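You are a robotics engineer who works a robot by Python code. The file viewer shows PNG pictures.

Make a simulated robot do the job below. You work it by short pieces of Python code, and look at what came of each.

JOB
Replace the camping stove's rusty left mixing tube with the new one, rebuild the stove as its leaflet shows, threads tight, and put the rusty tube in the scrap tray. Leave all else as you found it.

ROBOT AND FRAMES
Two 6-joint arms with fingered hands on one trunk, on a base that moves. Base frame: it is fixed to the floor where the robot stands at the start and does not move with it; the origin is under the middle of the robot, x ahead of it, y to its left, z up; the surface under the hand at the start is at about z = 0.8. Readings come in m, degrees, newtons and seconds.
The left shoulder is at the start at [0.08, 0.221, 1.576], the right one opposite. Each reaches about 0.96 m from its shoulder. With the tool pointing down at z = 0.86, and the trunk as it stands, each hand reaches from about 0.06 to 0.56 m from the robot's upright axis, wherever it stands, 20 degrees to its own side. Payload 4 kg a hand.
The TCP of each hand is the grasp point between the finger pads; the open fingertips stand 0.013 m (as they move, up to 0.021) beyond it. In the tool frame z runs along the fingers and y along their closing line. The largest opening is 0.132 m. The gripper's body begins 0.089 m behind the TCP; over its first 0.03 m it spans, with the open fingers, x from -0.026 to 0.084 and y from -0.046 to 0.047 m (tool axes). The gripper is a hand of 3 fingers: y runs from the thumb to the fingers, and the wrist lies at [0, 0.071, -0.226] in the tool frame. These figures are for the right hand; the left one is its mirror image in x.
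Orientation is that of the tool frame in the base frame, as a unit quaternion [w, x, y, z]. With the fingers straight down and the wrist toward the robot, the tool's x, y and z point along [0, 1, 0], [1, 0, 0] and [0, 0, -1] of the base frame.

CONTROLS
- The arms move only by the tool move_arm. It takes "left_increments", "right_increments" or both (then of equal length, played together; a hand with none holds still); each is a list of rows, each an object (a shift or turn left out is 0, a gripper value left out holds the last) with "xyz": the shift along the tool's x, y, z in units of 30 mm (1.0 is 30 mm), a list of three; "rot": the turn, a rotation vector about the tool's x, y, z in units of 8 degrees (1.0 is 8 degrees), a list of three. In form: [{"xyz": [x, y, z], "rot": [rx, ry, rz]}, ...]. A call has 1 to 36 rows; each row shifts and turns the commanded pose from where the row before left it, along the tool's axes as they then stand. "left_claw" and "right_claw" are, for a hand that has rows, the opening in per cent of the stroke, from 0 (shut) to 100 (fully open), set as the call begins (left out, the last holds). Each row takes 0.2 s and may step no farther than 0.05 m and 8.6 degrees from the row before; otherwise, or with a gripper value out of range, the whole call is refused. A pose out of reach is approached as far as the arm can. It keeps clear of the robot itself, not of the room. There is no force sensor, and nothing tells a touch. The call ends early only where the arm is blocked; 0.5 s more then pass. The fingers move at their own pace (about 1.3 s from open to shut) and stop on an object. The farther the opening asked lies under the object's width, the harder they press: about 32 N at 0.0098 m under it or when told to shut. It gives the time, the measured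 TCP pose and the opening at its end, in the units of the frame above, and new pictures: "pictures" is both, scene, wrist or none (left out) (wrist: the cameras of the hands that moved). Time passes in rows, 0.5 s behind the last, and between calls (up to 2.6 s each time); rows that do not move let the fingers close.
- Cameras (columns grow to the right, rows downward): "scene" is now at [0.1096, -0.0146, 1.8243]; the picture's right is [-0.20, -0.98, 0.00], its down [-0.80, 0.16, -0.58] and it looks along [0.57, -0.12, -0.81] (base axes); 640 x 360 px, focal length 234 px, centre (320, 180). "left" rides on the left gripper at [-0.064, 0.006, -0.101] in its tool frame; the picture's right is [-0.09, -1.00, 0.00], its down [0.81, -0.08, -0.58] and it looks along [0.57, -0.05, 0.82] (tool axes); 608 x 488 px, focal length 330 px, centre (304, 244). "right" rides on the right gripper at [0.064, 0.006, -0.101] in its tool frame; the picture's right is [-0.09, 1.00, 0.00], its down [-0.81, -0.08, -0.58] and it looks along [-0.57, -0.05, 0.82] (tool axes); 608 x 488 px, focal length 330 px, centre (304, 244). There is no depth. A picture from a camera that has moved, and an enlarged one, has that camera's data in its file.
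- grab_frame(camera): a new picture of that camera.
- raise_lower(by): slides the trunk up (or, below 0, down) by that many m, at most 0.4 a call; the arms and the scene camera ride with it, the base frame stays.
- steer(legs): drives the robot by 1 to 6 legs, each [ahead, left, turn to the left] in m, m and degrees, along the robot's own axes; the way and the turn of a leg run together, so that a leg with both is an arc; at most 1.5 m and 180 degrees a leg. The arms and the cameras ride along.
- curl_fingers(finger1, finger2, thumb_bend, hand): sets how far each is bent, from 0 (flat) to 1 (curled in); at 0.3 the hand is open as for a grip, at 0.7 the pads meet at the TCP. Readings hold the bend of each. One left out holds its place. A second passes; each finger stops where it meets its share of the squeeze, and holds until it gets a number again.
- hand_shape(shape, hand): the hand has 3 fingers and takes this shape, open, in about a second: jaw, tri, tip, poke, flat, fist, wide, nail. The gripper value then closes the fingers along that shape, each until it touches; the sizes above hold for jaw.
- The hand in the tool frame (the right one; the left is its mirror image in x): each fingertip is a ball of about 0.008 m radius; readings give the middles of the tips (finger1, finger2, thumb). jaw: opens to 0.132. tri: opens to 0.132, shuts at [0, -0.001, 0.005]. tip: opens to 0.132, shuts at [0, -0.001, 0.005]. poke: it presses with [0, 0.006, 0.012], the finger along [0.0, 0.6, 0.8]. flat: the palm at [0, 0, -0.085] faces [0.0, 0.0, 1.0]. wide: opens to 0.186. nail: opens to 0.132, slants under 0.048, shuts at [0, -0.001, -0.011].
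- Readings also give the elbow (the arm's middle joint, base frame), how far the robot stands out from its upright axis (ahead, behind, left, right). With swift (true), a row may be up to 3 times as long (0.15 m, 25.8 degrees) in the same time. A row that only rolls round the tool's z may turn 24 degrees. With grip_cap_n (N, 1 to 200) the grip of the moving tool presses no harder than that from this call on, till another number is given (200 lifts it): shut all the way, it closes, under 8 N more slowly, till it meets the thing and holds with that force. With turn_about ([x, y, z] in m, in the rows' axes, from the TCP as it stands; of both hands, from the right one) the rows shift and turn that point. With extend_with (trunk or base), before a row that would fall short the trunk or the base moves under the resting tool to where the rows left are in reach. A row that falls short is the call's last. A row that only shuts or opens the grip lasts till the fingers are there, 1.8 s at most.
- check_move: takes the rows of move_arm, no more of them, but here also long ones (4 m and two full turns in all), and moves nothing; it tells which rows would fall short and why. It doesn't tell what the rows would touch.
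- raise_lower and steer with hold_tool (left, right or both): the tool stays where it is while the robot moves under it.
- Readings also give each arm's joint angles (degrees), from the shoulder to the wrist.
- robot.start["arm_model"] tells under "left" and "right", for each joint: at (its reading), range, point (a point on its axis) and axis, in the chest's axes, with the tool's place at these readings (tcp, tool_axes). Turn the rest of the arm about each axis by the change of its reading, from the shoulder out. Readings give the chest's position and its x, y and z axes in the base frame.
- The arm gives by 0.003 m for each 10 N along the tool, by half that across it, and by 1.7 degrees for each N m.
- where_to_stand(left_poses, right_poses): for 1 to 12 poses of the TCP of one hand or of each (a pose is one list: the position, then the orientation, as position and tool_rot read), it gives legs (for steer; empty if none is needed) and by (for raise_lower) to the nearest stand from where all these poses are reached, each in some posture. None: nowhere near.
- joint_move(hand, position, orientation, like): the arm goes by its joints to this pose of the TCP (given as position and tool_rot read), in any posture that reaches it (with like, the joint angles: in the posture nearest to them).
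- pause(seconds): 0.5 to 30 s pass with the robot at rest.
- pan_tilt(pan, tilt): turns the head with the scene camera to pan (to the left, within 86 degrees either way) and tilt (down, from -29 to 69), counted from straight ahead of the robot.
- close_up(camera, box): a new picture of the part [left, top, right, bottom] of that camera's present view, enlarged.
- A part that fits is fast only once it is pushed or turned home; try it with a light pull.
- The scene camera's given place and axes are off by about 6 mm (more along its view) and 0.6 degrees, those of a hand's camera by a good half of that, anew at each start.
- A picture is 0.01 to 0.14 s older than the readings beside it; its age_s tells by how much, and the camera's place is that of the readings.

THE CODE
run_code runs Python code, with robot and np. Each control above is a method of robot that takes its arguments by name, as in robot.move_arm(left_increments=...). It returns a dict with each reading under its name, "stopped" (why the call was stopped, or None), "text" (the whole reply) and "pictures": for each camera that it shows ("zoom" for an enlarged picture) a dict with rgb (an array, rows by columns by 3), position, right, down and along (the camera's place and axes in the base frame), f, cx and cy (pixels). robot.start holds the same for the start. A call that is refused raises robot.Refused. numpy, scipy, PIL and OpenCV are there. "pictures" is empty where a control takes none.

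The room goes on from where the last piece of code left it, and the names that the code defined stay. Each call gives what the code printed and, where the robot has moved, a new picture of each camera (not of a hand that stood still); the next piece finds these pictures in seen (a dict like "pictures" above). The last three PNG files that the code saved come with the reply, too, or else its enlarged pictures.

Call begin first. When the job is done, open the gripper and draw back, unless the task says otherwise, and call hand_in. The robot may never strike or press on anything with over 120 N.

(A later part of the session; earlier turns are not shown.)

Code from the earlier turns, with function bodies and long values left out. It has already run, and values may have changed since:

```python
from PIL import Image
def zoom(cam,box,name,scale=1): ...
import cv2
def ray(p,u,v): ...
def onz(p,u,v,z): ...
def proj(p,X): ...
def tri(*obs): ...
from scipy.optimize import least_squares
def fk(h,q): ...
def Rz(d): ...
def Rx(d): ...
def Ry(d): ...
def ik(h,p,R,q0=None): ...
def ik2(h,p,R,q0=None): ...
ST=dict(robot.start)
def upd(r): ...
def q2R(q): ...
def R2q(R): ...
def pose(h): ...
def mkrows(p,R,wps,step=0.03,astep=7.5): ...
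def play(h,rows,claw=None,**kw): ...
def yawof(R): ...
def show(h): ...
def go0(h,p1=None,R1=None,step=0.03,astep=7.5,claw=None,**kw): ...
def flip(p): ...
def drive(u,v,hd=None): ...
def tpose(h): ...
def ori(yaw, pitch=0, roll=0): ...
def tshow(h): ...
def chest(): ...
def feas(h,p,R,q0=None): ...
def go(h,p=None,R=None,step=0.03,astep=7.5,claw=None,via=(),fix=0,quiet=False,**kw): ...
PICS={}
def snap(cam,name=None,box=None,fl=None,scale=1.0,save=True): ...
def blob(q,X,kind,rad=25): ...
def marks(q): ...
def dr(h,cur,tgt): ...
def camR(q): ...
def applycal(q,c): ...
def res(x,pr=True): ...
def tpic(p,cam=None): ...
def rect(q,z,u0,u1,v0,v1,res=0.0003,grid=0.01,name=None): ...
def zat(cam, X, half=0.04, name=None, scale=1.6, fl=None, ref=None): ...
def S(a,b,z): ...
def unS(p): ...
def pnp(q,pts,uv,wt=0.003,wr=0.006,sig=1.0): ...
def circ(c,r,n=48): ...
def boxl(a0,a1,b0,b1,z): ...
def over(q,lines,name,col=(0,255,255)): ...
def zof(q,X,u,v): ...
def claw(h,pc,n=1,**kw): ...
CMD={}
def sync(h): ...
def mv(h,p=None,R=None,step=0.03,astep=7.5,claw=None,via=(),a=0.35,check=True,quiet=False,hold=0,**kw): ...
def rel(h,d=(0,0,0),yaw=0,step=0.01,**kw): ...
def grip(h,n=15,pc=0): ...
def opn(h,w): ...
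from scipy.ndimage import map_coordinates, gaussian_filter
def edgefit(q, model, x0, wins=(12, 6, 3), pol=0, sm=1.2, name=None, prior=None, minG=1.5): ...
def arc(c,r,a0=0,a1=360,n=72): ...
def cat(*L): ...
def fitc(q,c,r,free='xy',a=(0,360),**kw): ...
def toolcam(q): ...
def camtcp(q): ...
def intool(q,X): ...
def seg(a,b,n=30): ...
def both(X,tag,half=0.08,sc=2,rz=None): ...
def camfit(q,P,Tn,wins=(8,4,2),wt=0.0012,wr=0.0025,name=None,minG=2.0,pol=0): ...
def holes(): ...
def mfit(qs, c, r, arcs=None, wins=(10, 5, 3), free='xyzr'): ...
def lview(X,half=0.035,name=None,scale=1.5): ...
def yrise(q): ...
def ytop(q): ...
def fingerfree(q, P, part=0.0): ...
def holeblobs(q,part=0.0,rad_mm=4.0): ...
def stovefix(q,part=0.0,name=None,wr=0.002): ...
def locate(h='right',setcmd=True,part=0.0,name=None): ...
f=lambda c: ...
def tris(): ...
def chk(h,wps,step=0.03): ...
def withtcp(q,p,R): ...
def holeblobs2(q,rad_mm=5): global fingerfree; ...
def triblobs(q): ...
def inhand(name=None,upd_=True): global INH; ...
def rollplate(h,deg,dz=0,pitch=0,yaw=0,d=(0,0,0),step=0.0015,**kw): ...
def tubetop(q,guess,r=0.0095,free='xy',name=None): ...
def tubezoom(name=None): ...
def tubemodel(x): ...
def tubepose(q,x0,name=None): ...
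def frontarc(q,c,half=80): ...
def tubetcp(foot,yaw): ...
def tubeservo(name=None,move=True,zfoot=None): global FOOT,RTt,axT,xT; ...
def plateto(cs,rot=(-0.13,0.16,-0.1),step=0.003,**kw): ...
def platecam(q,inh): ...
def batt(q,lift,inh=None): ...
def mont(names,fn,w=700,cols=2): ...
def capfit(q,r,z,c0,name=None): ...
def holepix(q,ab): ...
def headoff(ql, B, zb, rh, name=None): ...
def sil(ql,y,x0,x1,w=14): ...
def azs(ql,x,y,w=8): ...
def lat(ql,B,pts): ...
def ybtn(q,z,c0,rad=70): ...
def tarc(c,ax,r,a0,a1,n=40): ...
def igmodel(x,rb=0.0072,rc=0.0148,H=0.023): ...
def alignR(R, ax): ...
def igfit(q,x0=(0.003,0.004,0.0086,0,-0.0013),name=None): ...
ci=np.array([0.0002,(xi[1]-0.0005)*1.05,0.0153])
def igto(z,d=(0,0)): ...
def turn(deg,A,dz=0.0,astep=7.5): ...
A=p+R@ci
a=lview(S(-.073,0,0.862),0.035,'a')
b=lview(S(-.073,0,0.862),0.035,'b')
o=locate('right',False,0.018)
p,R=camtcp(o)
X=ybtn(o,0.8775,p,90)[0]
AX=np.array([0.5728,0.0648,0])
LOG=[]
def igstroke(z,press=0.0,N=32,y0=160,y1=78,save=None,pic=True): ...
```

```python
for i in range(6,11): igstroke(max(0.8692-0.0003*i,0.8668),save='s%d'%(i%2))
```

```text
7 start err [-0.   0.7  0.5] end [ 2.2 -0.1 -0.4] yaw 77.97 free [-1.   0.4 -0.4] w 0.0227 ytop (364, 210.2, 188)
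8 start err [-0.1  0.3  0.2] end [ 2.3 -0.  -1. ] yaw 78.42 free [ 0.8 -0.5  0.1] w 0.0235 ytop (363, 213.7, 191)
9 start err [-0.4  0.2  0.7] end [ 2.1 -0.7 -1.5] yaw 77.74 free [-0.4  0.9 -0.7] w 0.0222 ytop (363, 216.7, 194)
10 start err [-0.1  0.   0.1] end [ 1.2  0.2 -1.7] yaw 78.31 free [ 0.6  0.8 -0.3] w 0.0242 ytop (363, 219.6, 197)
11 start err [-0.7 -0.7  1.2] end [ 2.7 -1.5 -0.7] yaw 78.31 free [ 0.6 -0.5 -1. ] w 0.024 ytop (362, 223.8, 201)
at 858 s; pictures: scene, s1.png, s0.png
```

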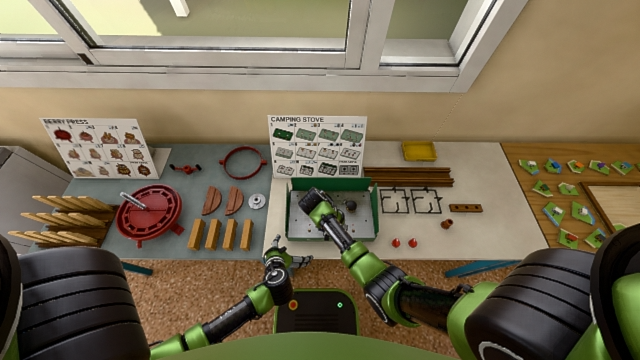

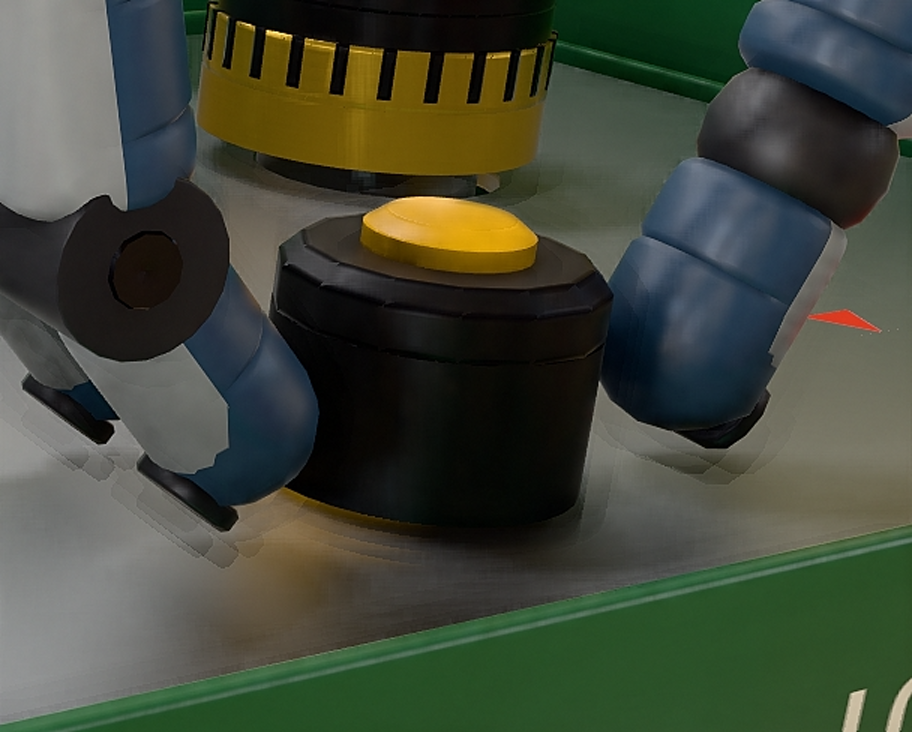

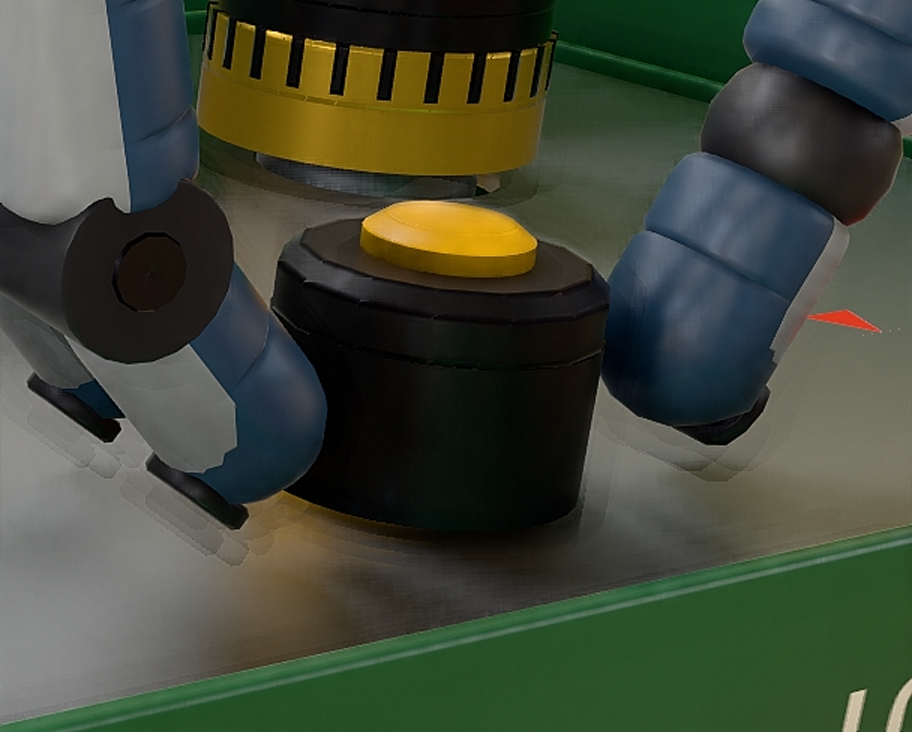

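```python
igstroke(0.8668,save='s0')
R=ori(160); pt=np.r_[AX[:2],0.8668]
mv('right',CMD['right'][0],R,a=0.5,check=False,quiet=True,astep=15)
mv('right',pt,R,a=0.3,check=False)
grip('right',32)
def capzoom(name=None): return snap('right',name,box=[244,175,364,285],save=False)
z0=capzoom('z0'); print(z0['rgb'].shape)
Image.fromarray(np.clip((z0['rgb']/255.)**0.5*255,0,255).astype(np.uint8)).save('g.png')
l0=lview(S(-.073,0,0.862),0.035,'l0')
```

```text
12 start err [-0.5 -0.   0.2] end [ 0.8  0.5 -1.6] yaw 77.97 free [ 0.6  0.7 -0.5] w 0.0238 ytop (361, 227.5, 204)
right at [0.5729 0.0652 0.8667] err [ 0.1  0.4 -0.1] deg [-0.16  0.04  0.14] open 0.0409
right grip open 0.0239 [0.66, 0.67, 0.61] [[0.0119, 0.0156, 0.0052], [-0.0111, 0.0134, 0.0045], [0.0007, -0.0224, 0.0027]]
(488, 608, 3)
at 874 s; pictures: scene, right, s0.png, g.png, l0.png
```

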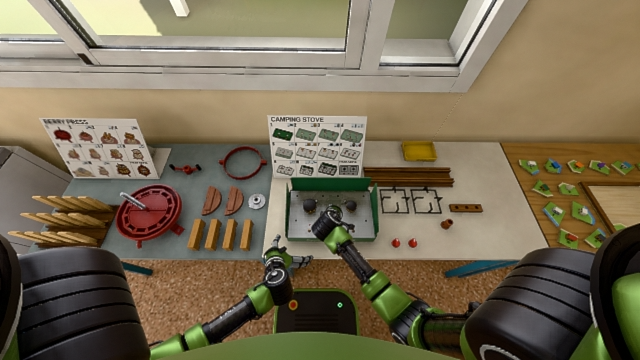

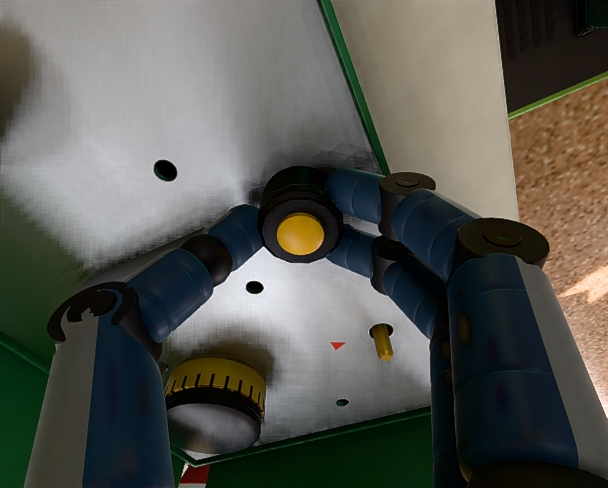

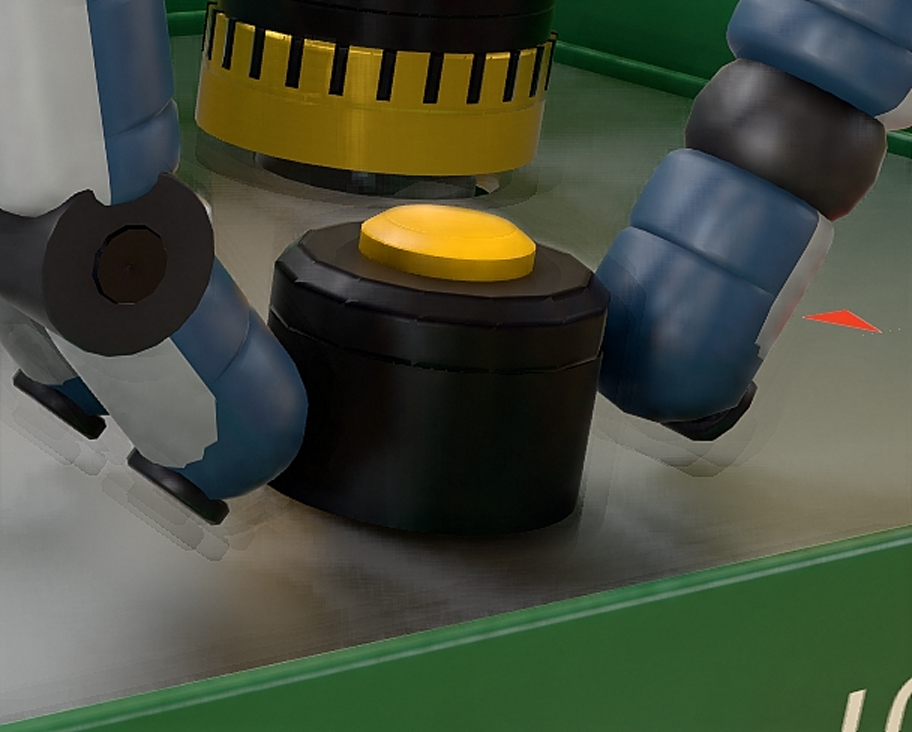

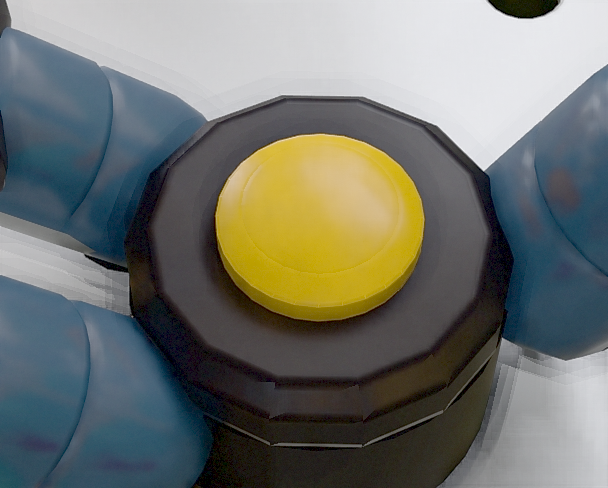

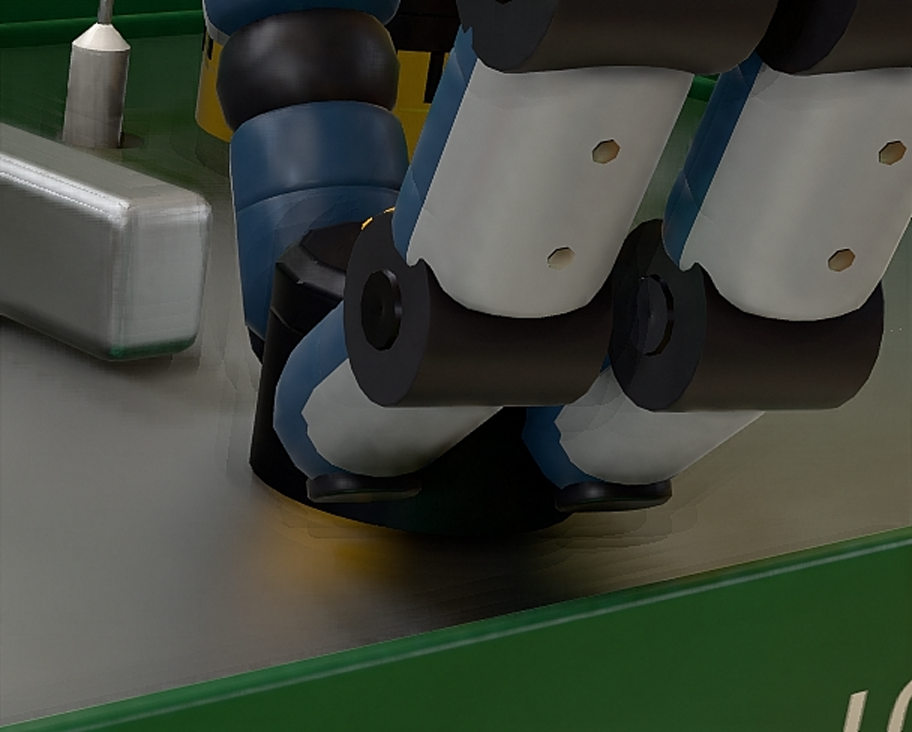

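```python
def facet(q):
    qt=toolcam(q); g=gaussian_filter(q['rgb'].astype(float).mean(2),1.0)
    a=q['rgb'].astype(float); m=(a[...,0]>120)&(a[...,2]<a[...,1]*0.75)&(a[...,0]>a[...,1]*1.1)
    n,l,st,c=cv2.connectedComponentsWithStats(m.astype(np.uint8)); i=1+np.argmax(st[1:,4]); C=onz(qt,c[i][0],c[i][1],-0.0065); C[2]=-0.0035
    th=np.radians(np.linspace(140,220,81)); rr=np.linspace(0.012,0.019,141); R=[]
    for t in th:
        uv=proj(qt,C+np.outer(rr,[np.cos(t),np.sin(t),0])); v=map_coordinates(g,[uv[:,1],uv[:,0]],order=1); d=np.diff(v); k=d.argmax(); w=np.maximum(d[max(k-4,0):k+5],0); R.append((rr[max(k-4,0):k+5][:len(w)]*w).sum()/w.sum())
    R=np.array(R); t=th-np.pi; A=np.stack([np.ones_like(t),t,t*t,np.cos(16*th),np.sin(16*th)],1)
    s=least_squares(lambda x:(A@x-R)*1e4,np.linalg.lstsq(A,R,rcond=None)[0],loss='cauchy',f_scale=0.5,x_scale=1e-4).x
    return round(float(np.degrees(np.arctan2(s[4],s[3]))/16),1),round(float(np.hypot(s[3],s[4])*1000),3)
def stovemark():
    q=lview(S(-.1,-0.05,0.83),0.05,None); return q
def shift(q0,q1,box):
    f=lambda q:cv2.cvtColor(q['rgb'],cv2.COLOR_RGB2GRAY)[box[1]:box[3],box[0]:box[2]].astype(np.float32)
    (dx,dy),r=cv2.phaseCorrelate(f(q0),f(q1)); return round(dx,1),round(dy,1)
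print(facet(z0))
Zs=[z0]
for k in range(8):
    rel('right',yaw=-10,quiet=True)
    z=capzoom(); Zs.append(z); l=lview(S(-.073,0,0.862),0.035,None)
    f=facet(z); print(k,'yaw cmd %.1f meas %.2f'%(yawof(CMD['right'][1]),yawof(tpose('right')[1])),f,ST['right_opening'],'stove',shift(l0,l,(740,600,912,732)))
    if abs((f[0]-facet(z0)[0]+11.25)%22.5-11.25)>5: break
mont([np.clip((z['rgb']/255.)**0.5*255,0,255).astype(np.uint8) for z in Zs],'m1',w=450,cols=3)
```

```text
(-2.9, 0.146)
0 yaw cmd 150.0 meas 150.33 (-6.8, 0.095) 0.0241 stove (-0.6, 0.3)
1 yaw cmd 140.0 meas 140.21 (-5.9, 0.097) 0.0241 stove (0.9, 0.4)
2 yaw cmd 130.0 meas 130.37 (-6.8, 0.1) 0.0241 stove (1.6, 0.5)
3 yaw cmd 120.0 meas 120.40 (-6.7, 0.102) 0.0241 stove (1.2, 0.3)
4 yaw cmd 110.0 meas 110.29 (-6.8, 0.1) 0.0241 stove (1.6, 0.5)
5 yaw cmd 100.0 meas 100.53 (-9.2, 0.089) 0.0241 stove (1.4, 0.3)
at 879 s; pictures: scene, right, m1.png
```

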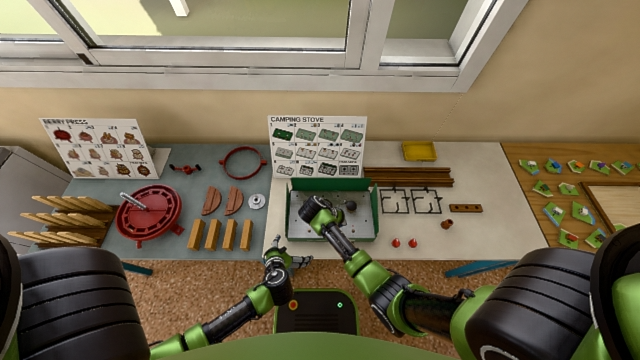

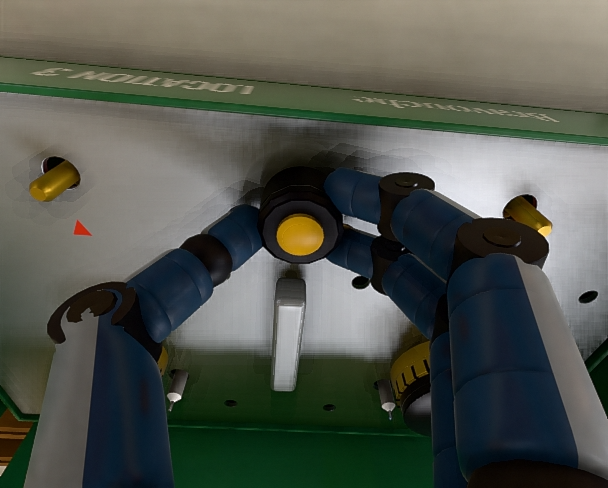

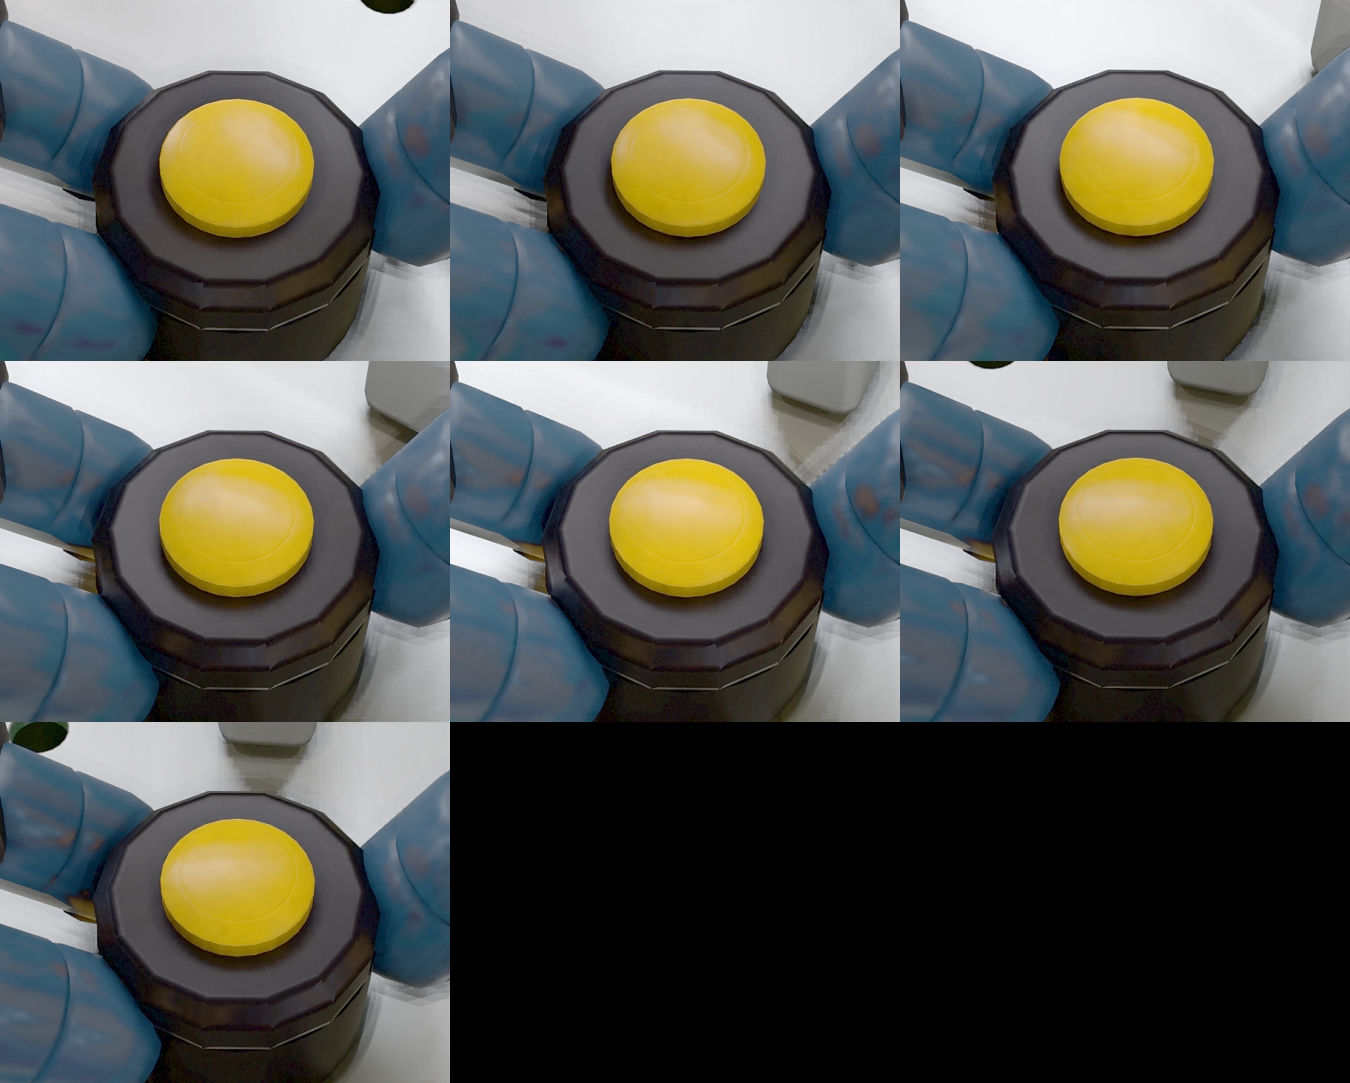

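```python
def polar(q):
    qt=toolcam(q); a=q['rgb'].astype(float); g=np.log(gaussian_filter(a.mean(2),1.2)+6)
    m=(a[...,0]>120)&(a[...,2]<a[...,1]*0.75)&(a[...,0]>a[...,1]*1.1)
    n,l,st,c=cv2.connectedComponentsWithStats(m.astype(np.uint8)); i=1+np.argmax(st[1:,4]); C=onz(qt,c[i][0],c[i][1],-0.0065); C[2]=-0.0035
    th=np.radians(np.arange(145,215.1,0.25)); rr=np.linspace(0.012,0.019,141)
    P_=C+rr[None,:,None]*np.stack([np.cos(th),np.sin(th),0*th],1)[:,None,:]; uv=proj(qt,P_); v=map_coordinates(g,[uv[...,1],uv[...,0]],order=1)
    d=np.maximum(np.diff(v,axis=1),0)**3; R=(d*rr[1:]).sum(1)/d.sum(1); t=th-np.pi
    R=R-np.polyval(np.polyfit(t,R,2),t); return th,R
def facet(q,n=14):
    th,R=polar(q); t=th-np.pi; A=np.stack([np.ones_like(t),t,t*t,np.cos(n*t),np.sin(n*t)],1); s,res=np.linalg.lstsq(A,R,rcond=None)[:2]
    return round(float(np.degrees(np.arctan2(s[4],s[3]))/n),1),round(float(np.hypot(s[3],s[4])*1000),3),round(float(np.sqrt(res[0]/len(t))*1000),3)
for n in (12,14,16): print(n,[facet(z,n) for z in Zs])
Zs=[Zs[-1]]
for k in range(2):
    rel('right',yaw=-10,quiet=True)
    z=capzoom(); Zs.append(z); l=lview(S(-.073,0,0.862),0.035,'l')
    print(k,'yaw cmd %.1f meas %.2f'%(yawof(CMD['right'][1]),yawof(tpose('right')[1])),facet(z),ST['right_opening'],'stove',shift(l0,l,(740,600,912,732)))
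print(ytop(l))
mont([np.clip((z['rgb']/255.)**0.5*255,0,255).astype(np.uint8) for z in Zs],'m1',w=450,cols=3)
```

```text
12 [(-7.4, 0.108, 0.094), (-7.9, 0.113, 0.075), (-7.9, 0.138, 0.061), (-8.3, 0.149, 0.065), (-8.3, 0.143, 0.066), (-8.4, 0.169, 0.115), (-6.7, 0.105, 0.081)]
14 [(-5.3, 0.136, 0.07), (-6.3, 0.133, 0.051), (-6.7, 0.148, 0.039), (-7.2, 0.158, 0.045), (-7.3, 0.154, 0.044), (-7.8, 0.179, 0.102), (-7.6, 0.112, 0.074)]
16 [(-4.6, 0.138, 0.074), (-5.4, 0.121, 0.07), (-5.7, 0.117, 0.079), (-6.2, 0.113, 0.093), (-6.4, 0.111, 0.091), (-6.9, 0.107, 0.146), (-7.4, 0.092, 0.088)]
0 yaw cmd 90.0 meas 90.13 (-6.9, 0.121, 0.052) 0.0241 stove (3.5, 0.2)
1 yaw cmd 80.0 meas 80.14 (-6.6, 0.164, 0.049) 0.024 stove (0.8, 0.2)
(363, 228.8, 206)
at 881 s; pictures: scene, right, l.png, m1.png
```

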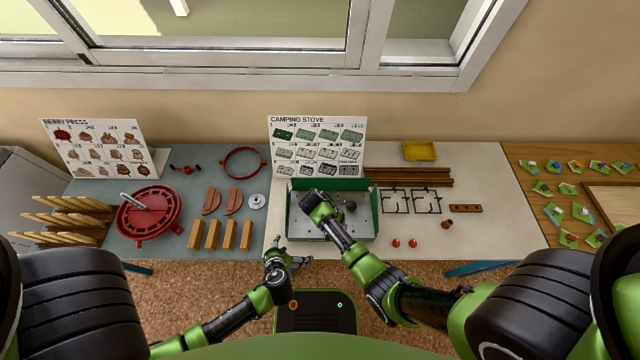

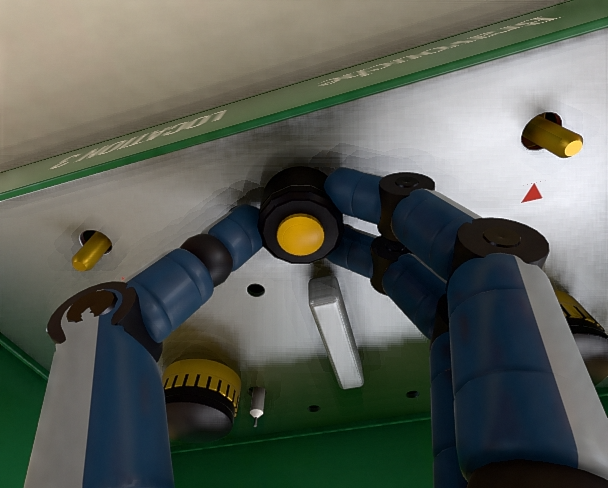

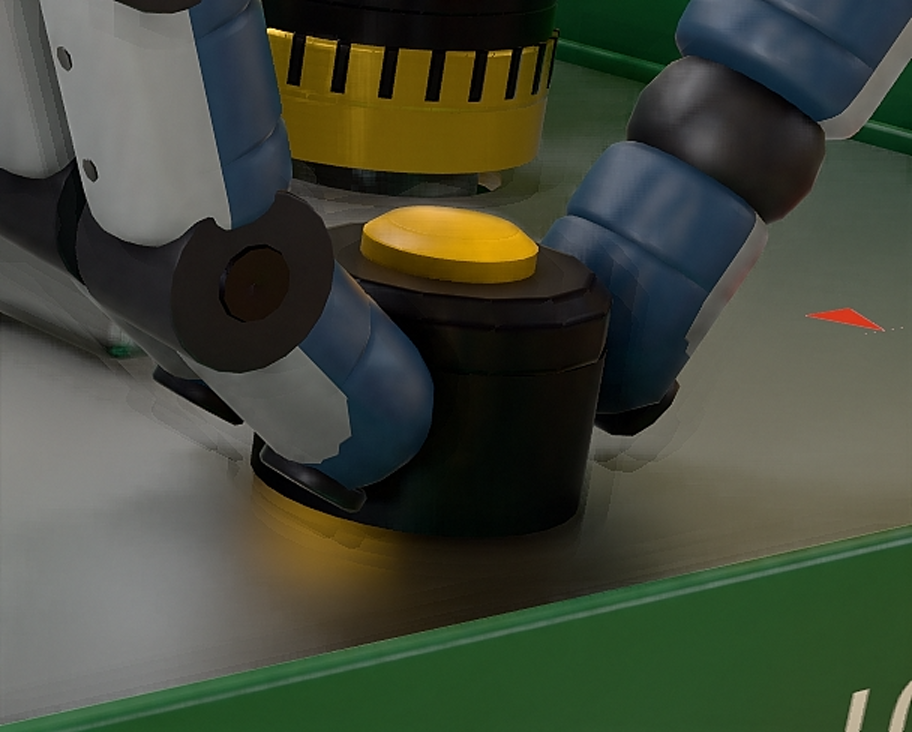

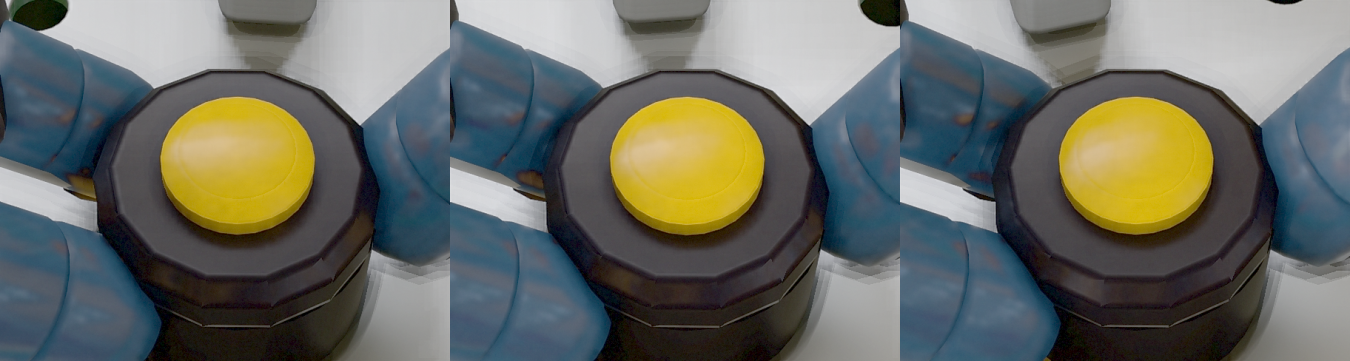

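```python
def regrip(y0=150,N=32,z=0.8668):
    claw('right',0.040/0.132*100)
    b=lview(S(-.073,0,0.862),0.035,'rel'); print('ytop',ytop(b))
    pm=tpose('right')[0]; CMD['right']=(CMD['right'][0]*0.5+pm*0.5,CMD['right'][1])
    mv('right',CMD['right'][0],ori(y0),a=0.5,check=False,quiet=True,astep=15)
    mv('right',np.r_[AX[:2],z],ori(y0),a=0.3,check=False)
    grip('right',N)
def creep(n,d=8,lim=7):
    Zs=[capzoom()]; f0=facet(Zs[0])[0]; tot=0; print(facet(Zs[0]))
    for k in range(n):
        rel('right',yaw=-d,quiet=True)
        z=capzoom(); Zs.append(z); l=lview(S(-.073,0,0.862),0.035,None); f=facet(z)
        tot+=(f[0]-f0+12.86)%25.71-12.86; f0=f[0]; s=shift(l0,l,(740,600,912,732))
        print(k,'yaw cmd %.1f meas %.2f'%(yawof(CMD['right'][1]),yawof(tpose('right')[1])),f,'slip %.1f'%tot,ST['right_opening'],'stove',s)
        if abs(tot)>lim or np.hypot(*s)>10: break
    mont([np.clip((z['rgb']/255.)**0.5*255,0,255).astype(np.uint8) for z in Zs],'m1',w=450,cols=3)
regrip(155)
creep(9)
```

```text
ytop (361, 230.4, 207)
right at [0.5716 0.0636 0.8655] err [-1.2 -1.2 -1.3] deg [-0.1  -0.05 -0.15] open 0.0403
right grip open 0.0224 [0.66, 0.66, 0.61] [[0.0116, 0.0149, 0.0047], [-0.0121, 0.0162, 0.0037], [0.0002, -0.0206, 0.0038]]
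(-10.9, 0.148, 0.027)
0 yaw cmd 147.0 meas 147.05 (-11.5, 0.146, 0.033) slip -0.6 0.0224 stove (-0.7, 0.3)
1 yaw cmd 139.0 meas 139.29 (-12.0, 0.145, 0.031) slip -1.1 0.0226 stove (-0.6, 0.6)
2 yaw cmd 131.0 meas 131.39 (-12.1, 0.146, 0.035) slip -1.2 0.0226 stove (-3.5, -0.3)
3 yaw cmd 123.0 meas 123.23 (-12.5, 0.142, 0.031) slip -1.6 0.0226 stove (-2.8, -0.3)
4 yaw cmd 115.0 meas 115.33 (-12.6, 0.141, 0.03) slip -1.7 0.0226 stove (-0.1, 0.4)
5 yaw cmd 107.0 meas 107.21 (12.8, 0.144, 0.035) slip -2.0 0.0226 stove (-0.4, 0.1)
6 yaw cmd 99.0 meas 99.25 (11.1, 0.125, 0.035) slip -3.7 0.0226 stove (-2.9, -0.2)
7 yaw cmd 91.0 meas 91.39 (11.8, 0.138, 0.031) slip -3.0 0.0225 stove (0.3, 0.3)
8 yaw cmd 83.0 meas 83.58 (12.3, 0.116, 0.058) slip -2.5 0.0226 stove (-0.1, 0.0)
at 896 s; pictures: scene, right, rel.png, m1.png
```

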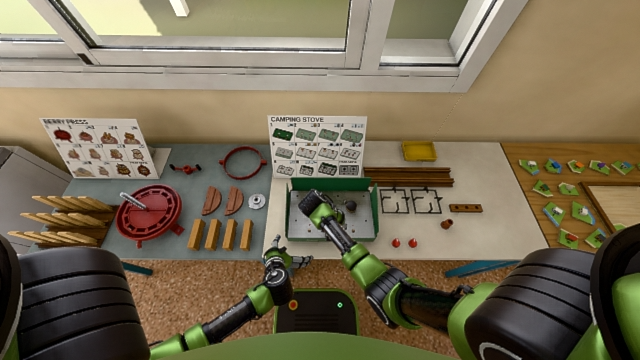

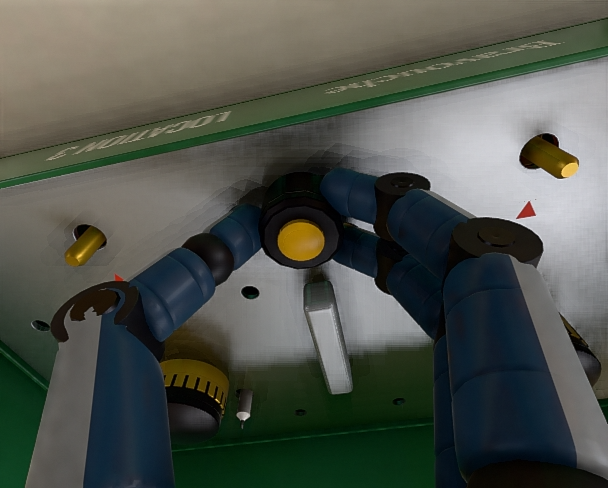

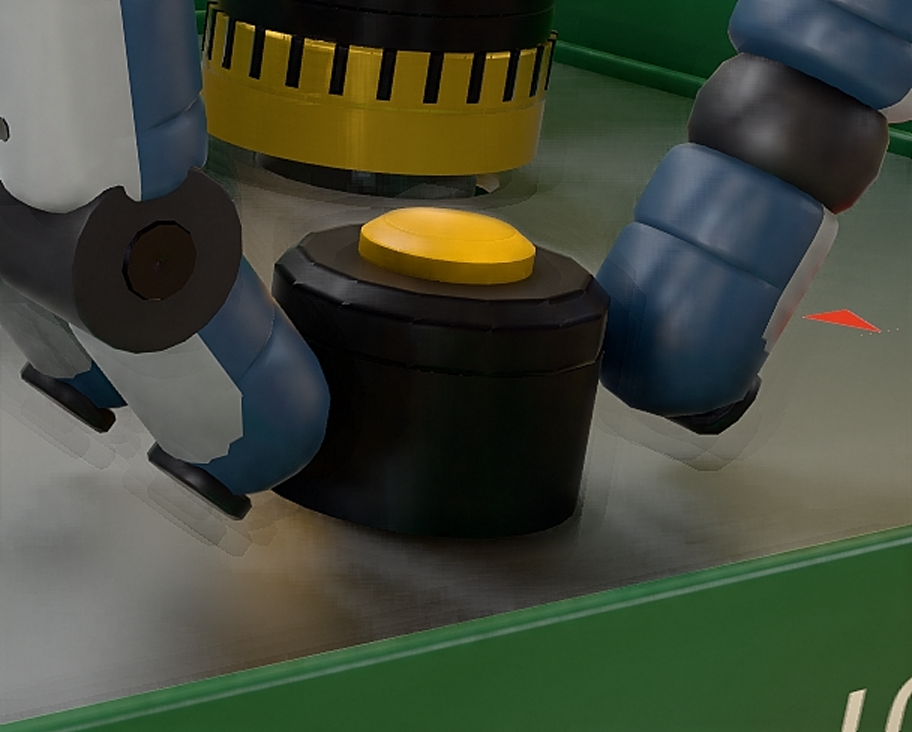

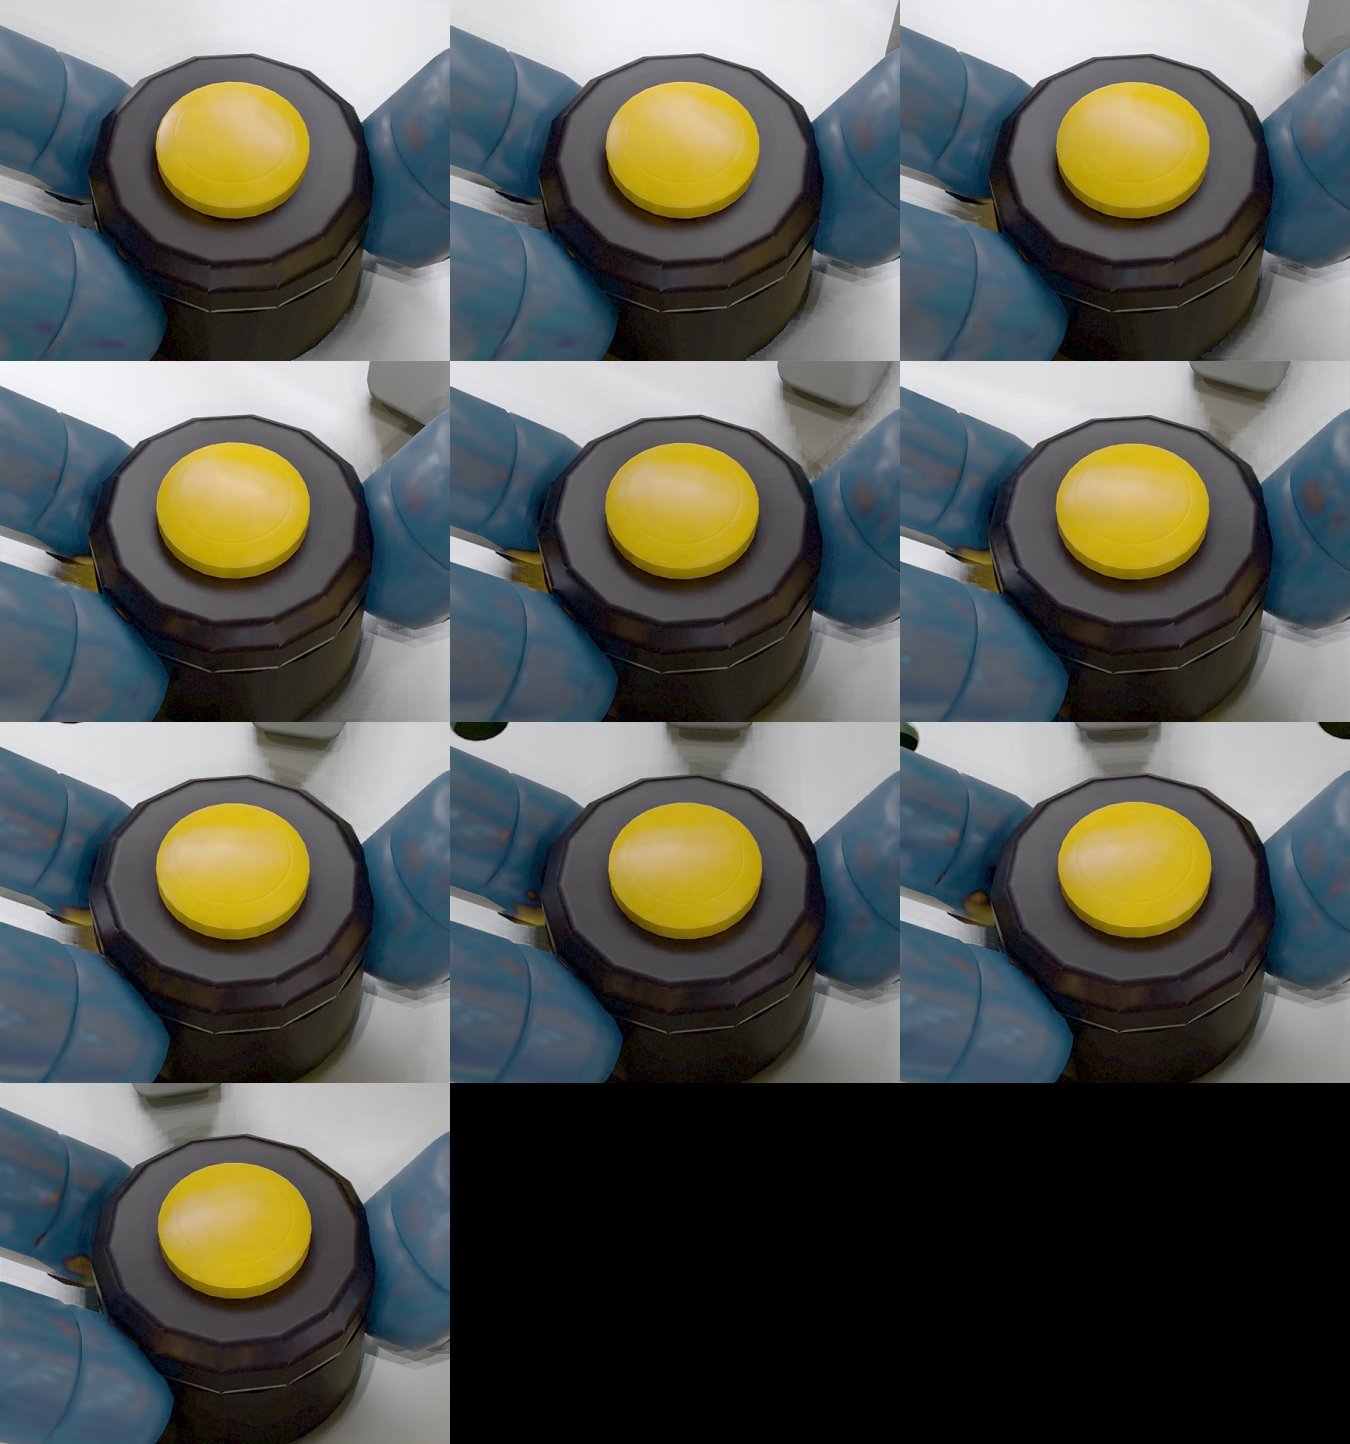

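```python
regrip(150)
creep(8,d=7,lim=9)
```

```text
ytop (360, 232.1, 209)
right at [0.573  0.0667 0.8665] err [ 0.2  1.9 -0.3] deg [0.31 0.14 0.01] open 0.04
right grip open 0.0237 [0.66, 0.67, 0.61] [[0.0119, 0.0147, 0.0039], [-0.0121, 0.013, 0.0047], [-0.0002, -0.0227, 0.0035]]
(-0.3, 0.147, 0.034)
0 yaw cmd 143.0 meas 143.65 (-2.5, 0.156, 0.034) slip -2.2 0.0237 stove (-0.9, 0.2)
1 yaw cmd 136.0 meas 136.77 (-3.2, 0.156, 0.035) slip -2.9 0.0237 stove (-2.7, -0.6)
2 yaw cmd 129.0 meas 129.85 (-4.0, 0.155, 0.034) slip -3.7 0.0237 stove (1.0, 0.3)
3 yaw cmd 122.0 meas 122.87 (-4.5, 0.151, 0.036) slip -4.2 0.0237 stove (0.8, 0.2)
4 yaw cmd 115.0 meas 115.91 (-5.4, 0.15, 0.035) slip -5.1 0.0237 stove (1.4, 0.3)
5 yaw cmd 108.0 meas 108.87 (-6.3, 0.16, 0.037) slip -6.0 0.0237 stove (5.0, -0.0)
6 yaw cmd 101.0 meas 102.17 (-7.7, 0.112, 0.051) slip -7.4 0.0237 stove (0.6, -0.1)
7 yaw cmd 94.0 meas 95.09 (-8.4, 0.15, 0.03) slip -8.1 0.0236 stove (5.2, 0.4)
at 909 s; pictures: scene, right, rel.png, m1.png
```

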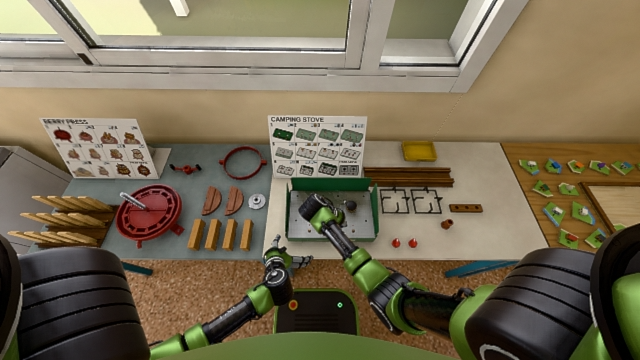

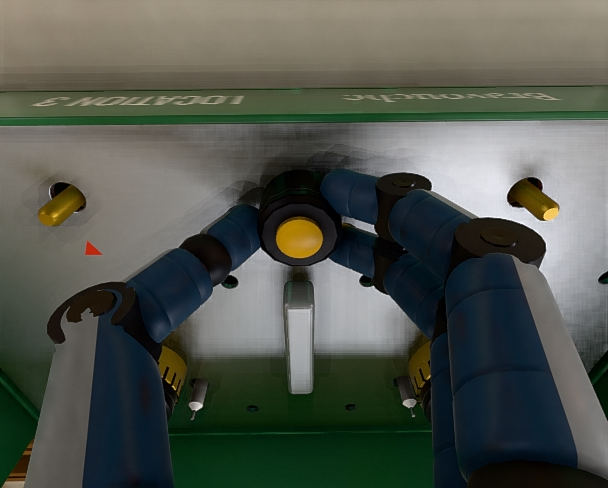

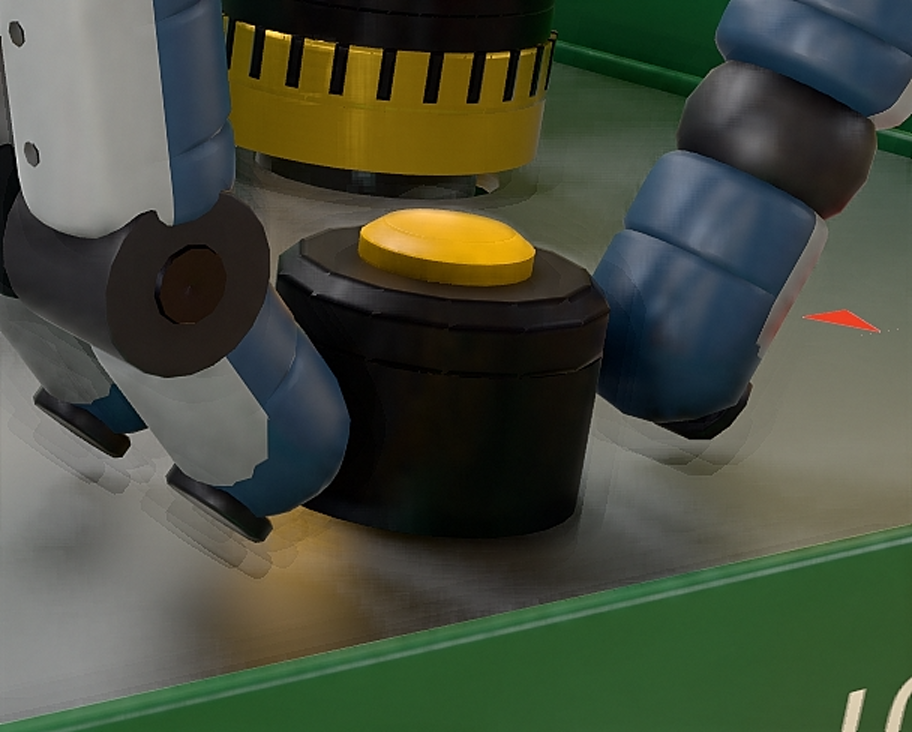

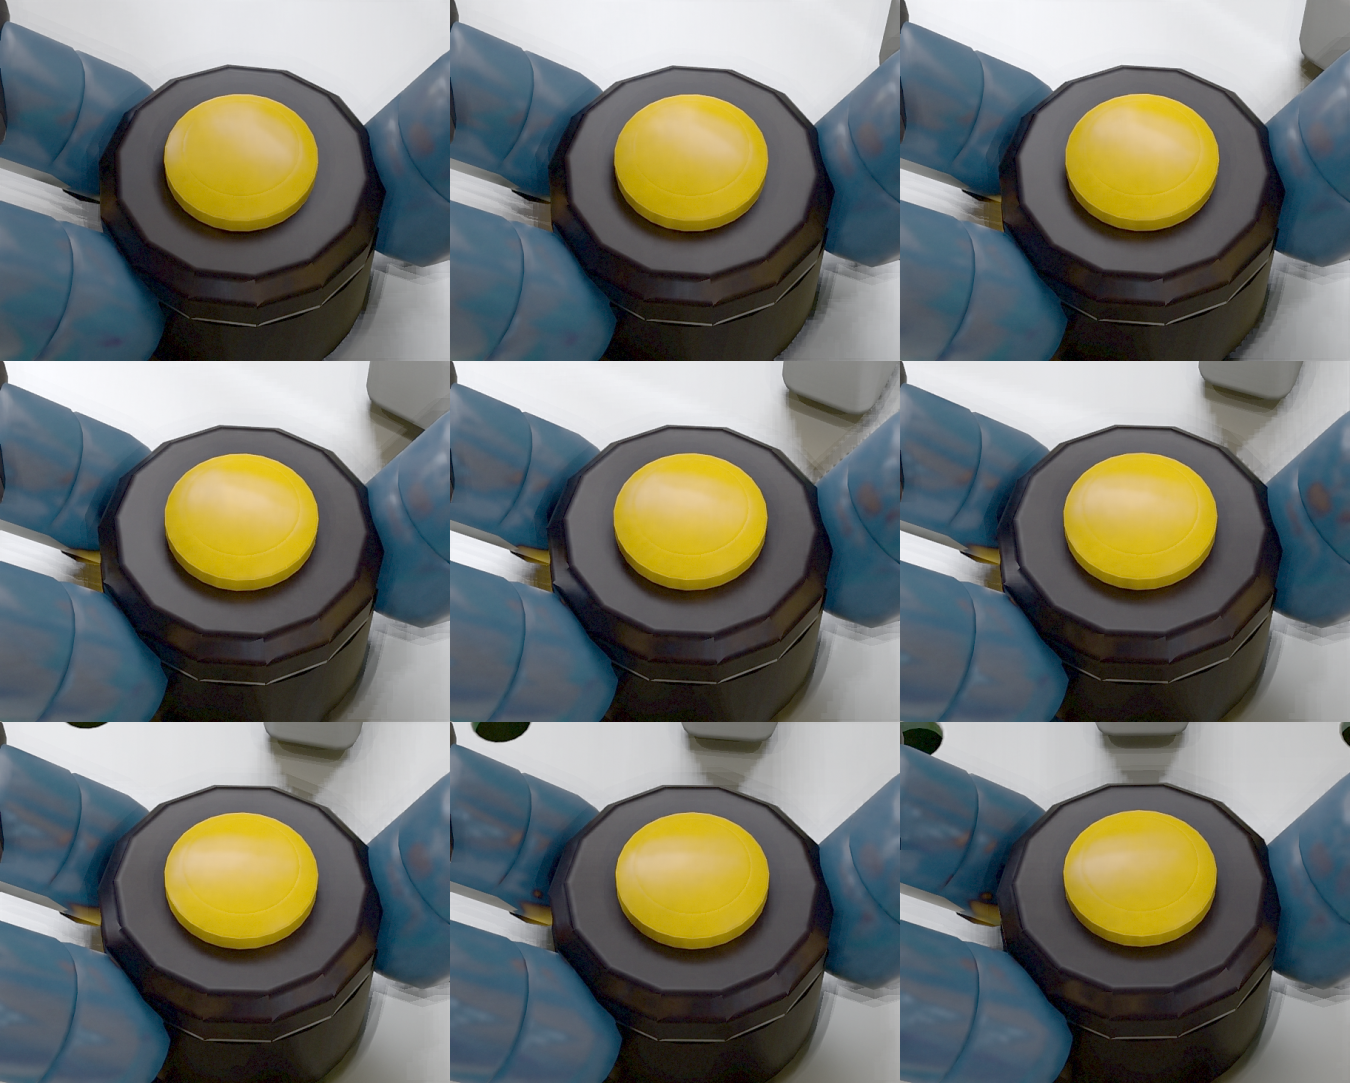

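```python
regrip(140)
creep(8,d=7,lim=12)
```

```text
ytop (359, 236.8, 210)
right at [0.5722 0.0642 0.8673] err [-0.6 -0.6  0.5] deg [ 0.22  0.08 -0.2 ] open 0.041
right grip open 0.0236 [0.66, 0.66, 0.61] [[0.0122, 0.0148, 0.005], [-0.0118, 0.015, 0.0056], [-0.0001, -0.0229, 0.0026]]
(9.6, 0.148, 0.034)
0 yaw cmd 132.9 meas 133.55 (3.9, 0.152, 0.035) slip -5.7 0.0241 stove (-3.7, -0.1)
1 yaw cmd 125.9 meas 127.08 (1.6, 0.152, 0.035) slip -8.0 0.0241 stove (-0.5, 0.1)
2 yaw cmd 118.9 meas 120.30 (1.0, 0.149, 0.033) slip -8.6 0.0241 stove (-0.5, 0.2)
3 yaw cmd 111.9 meas 113.15 (-0.2, 0.149, 0.034) slip -9.8 0.024 stove (-3.2, -0.4)
4 yaw cmd 104.9 meas 106.62 (-1.6, 0.136, 0.046) slip -11.2 0.0241 stove (-3.3, -0.2)
5 yaw cmd 97.9 meas 99.03 (-8.1, 0.125, 0.04) slip -17.7 0.0237 stove (-6.9, -0.2)
at 920 s; pictures: scene, right, rel.png, m1.png
```

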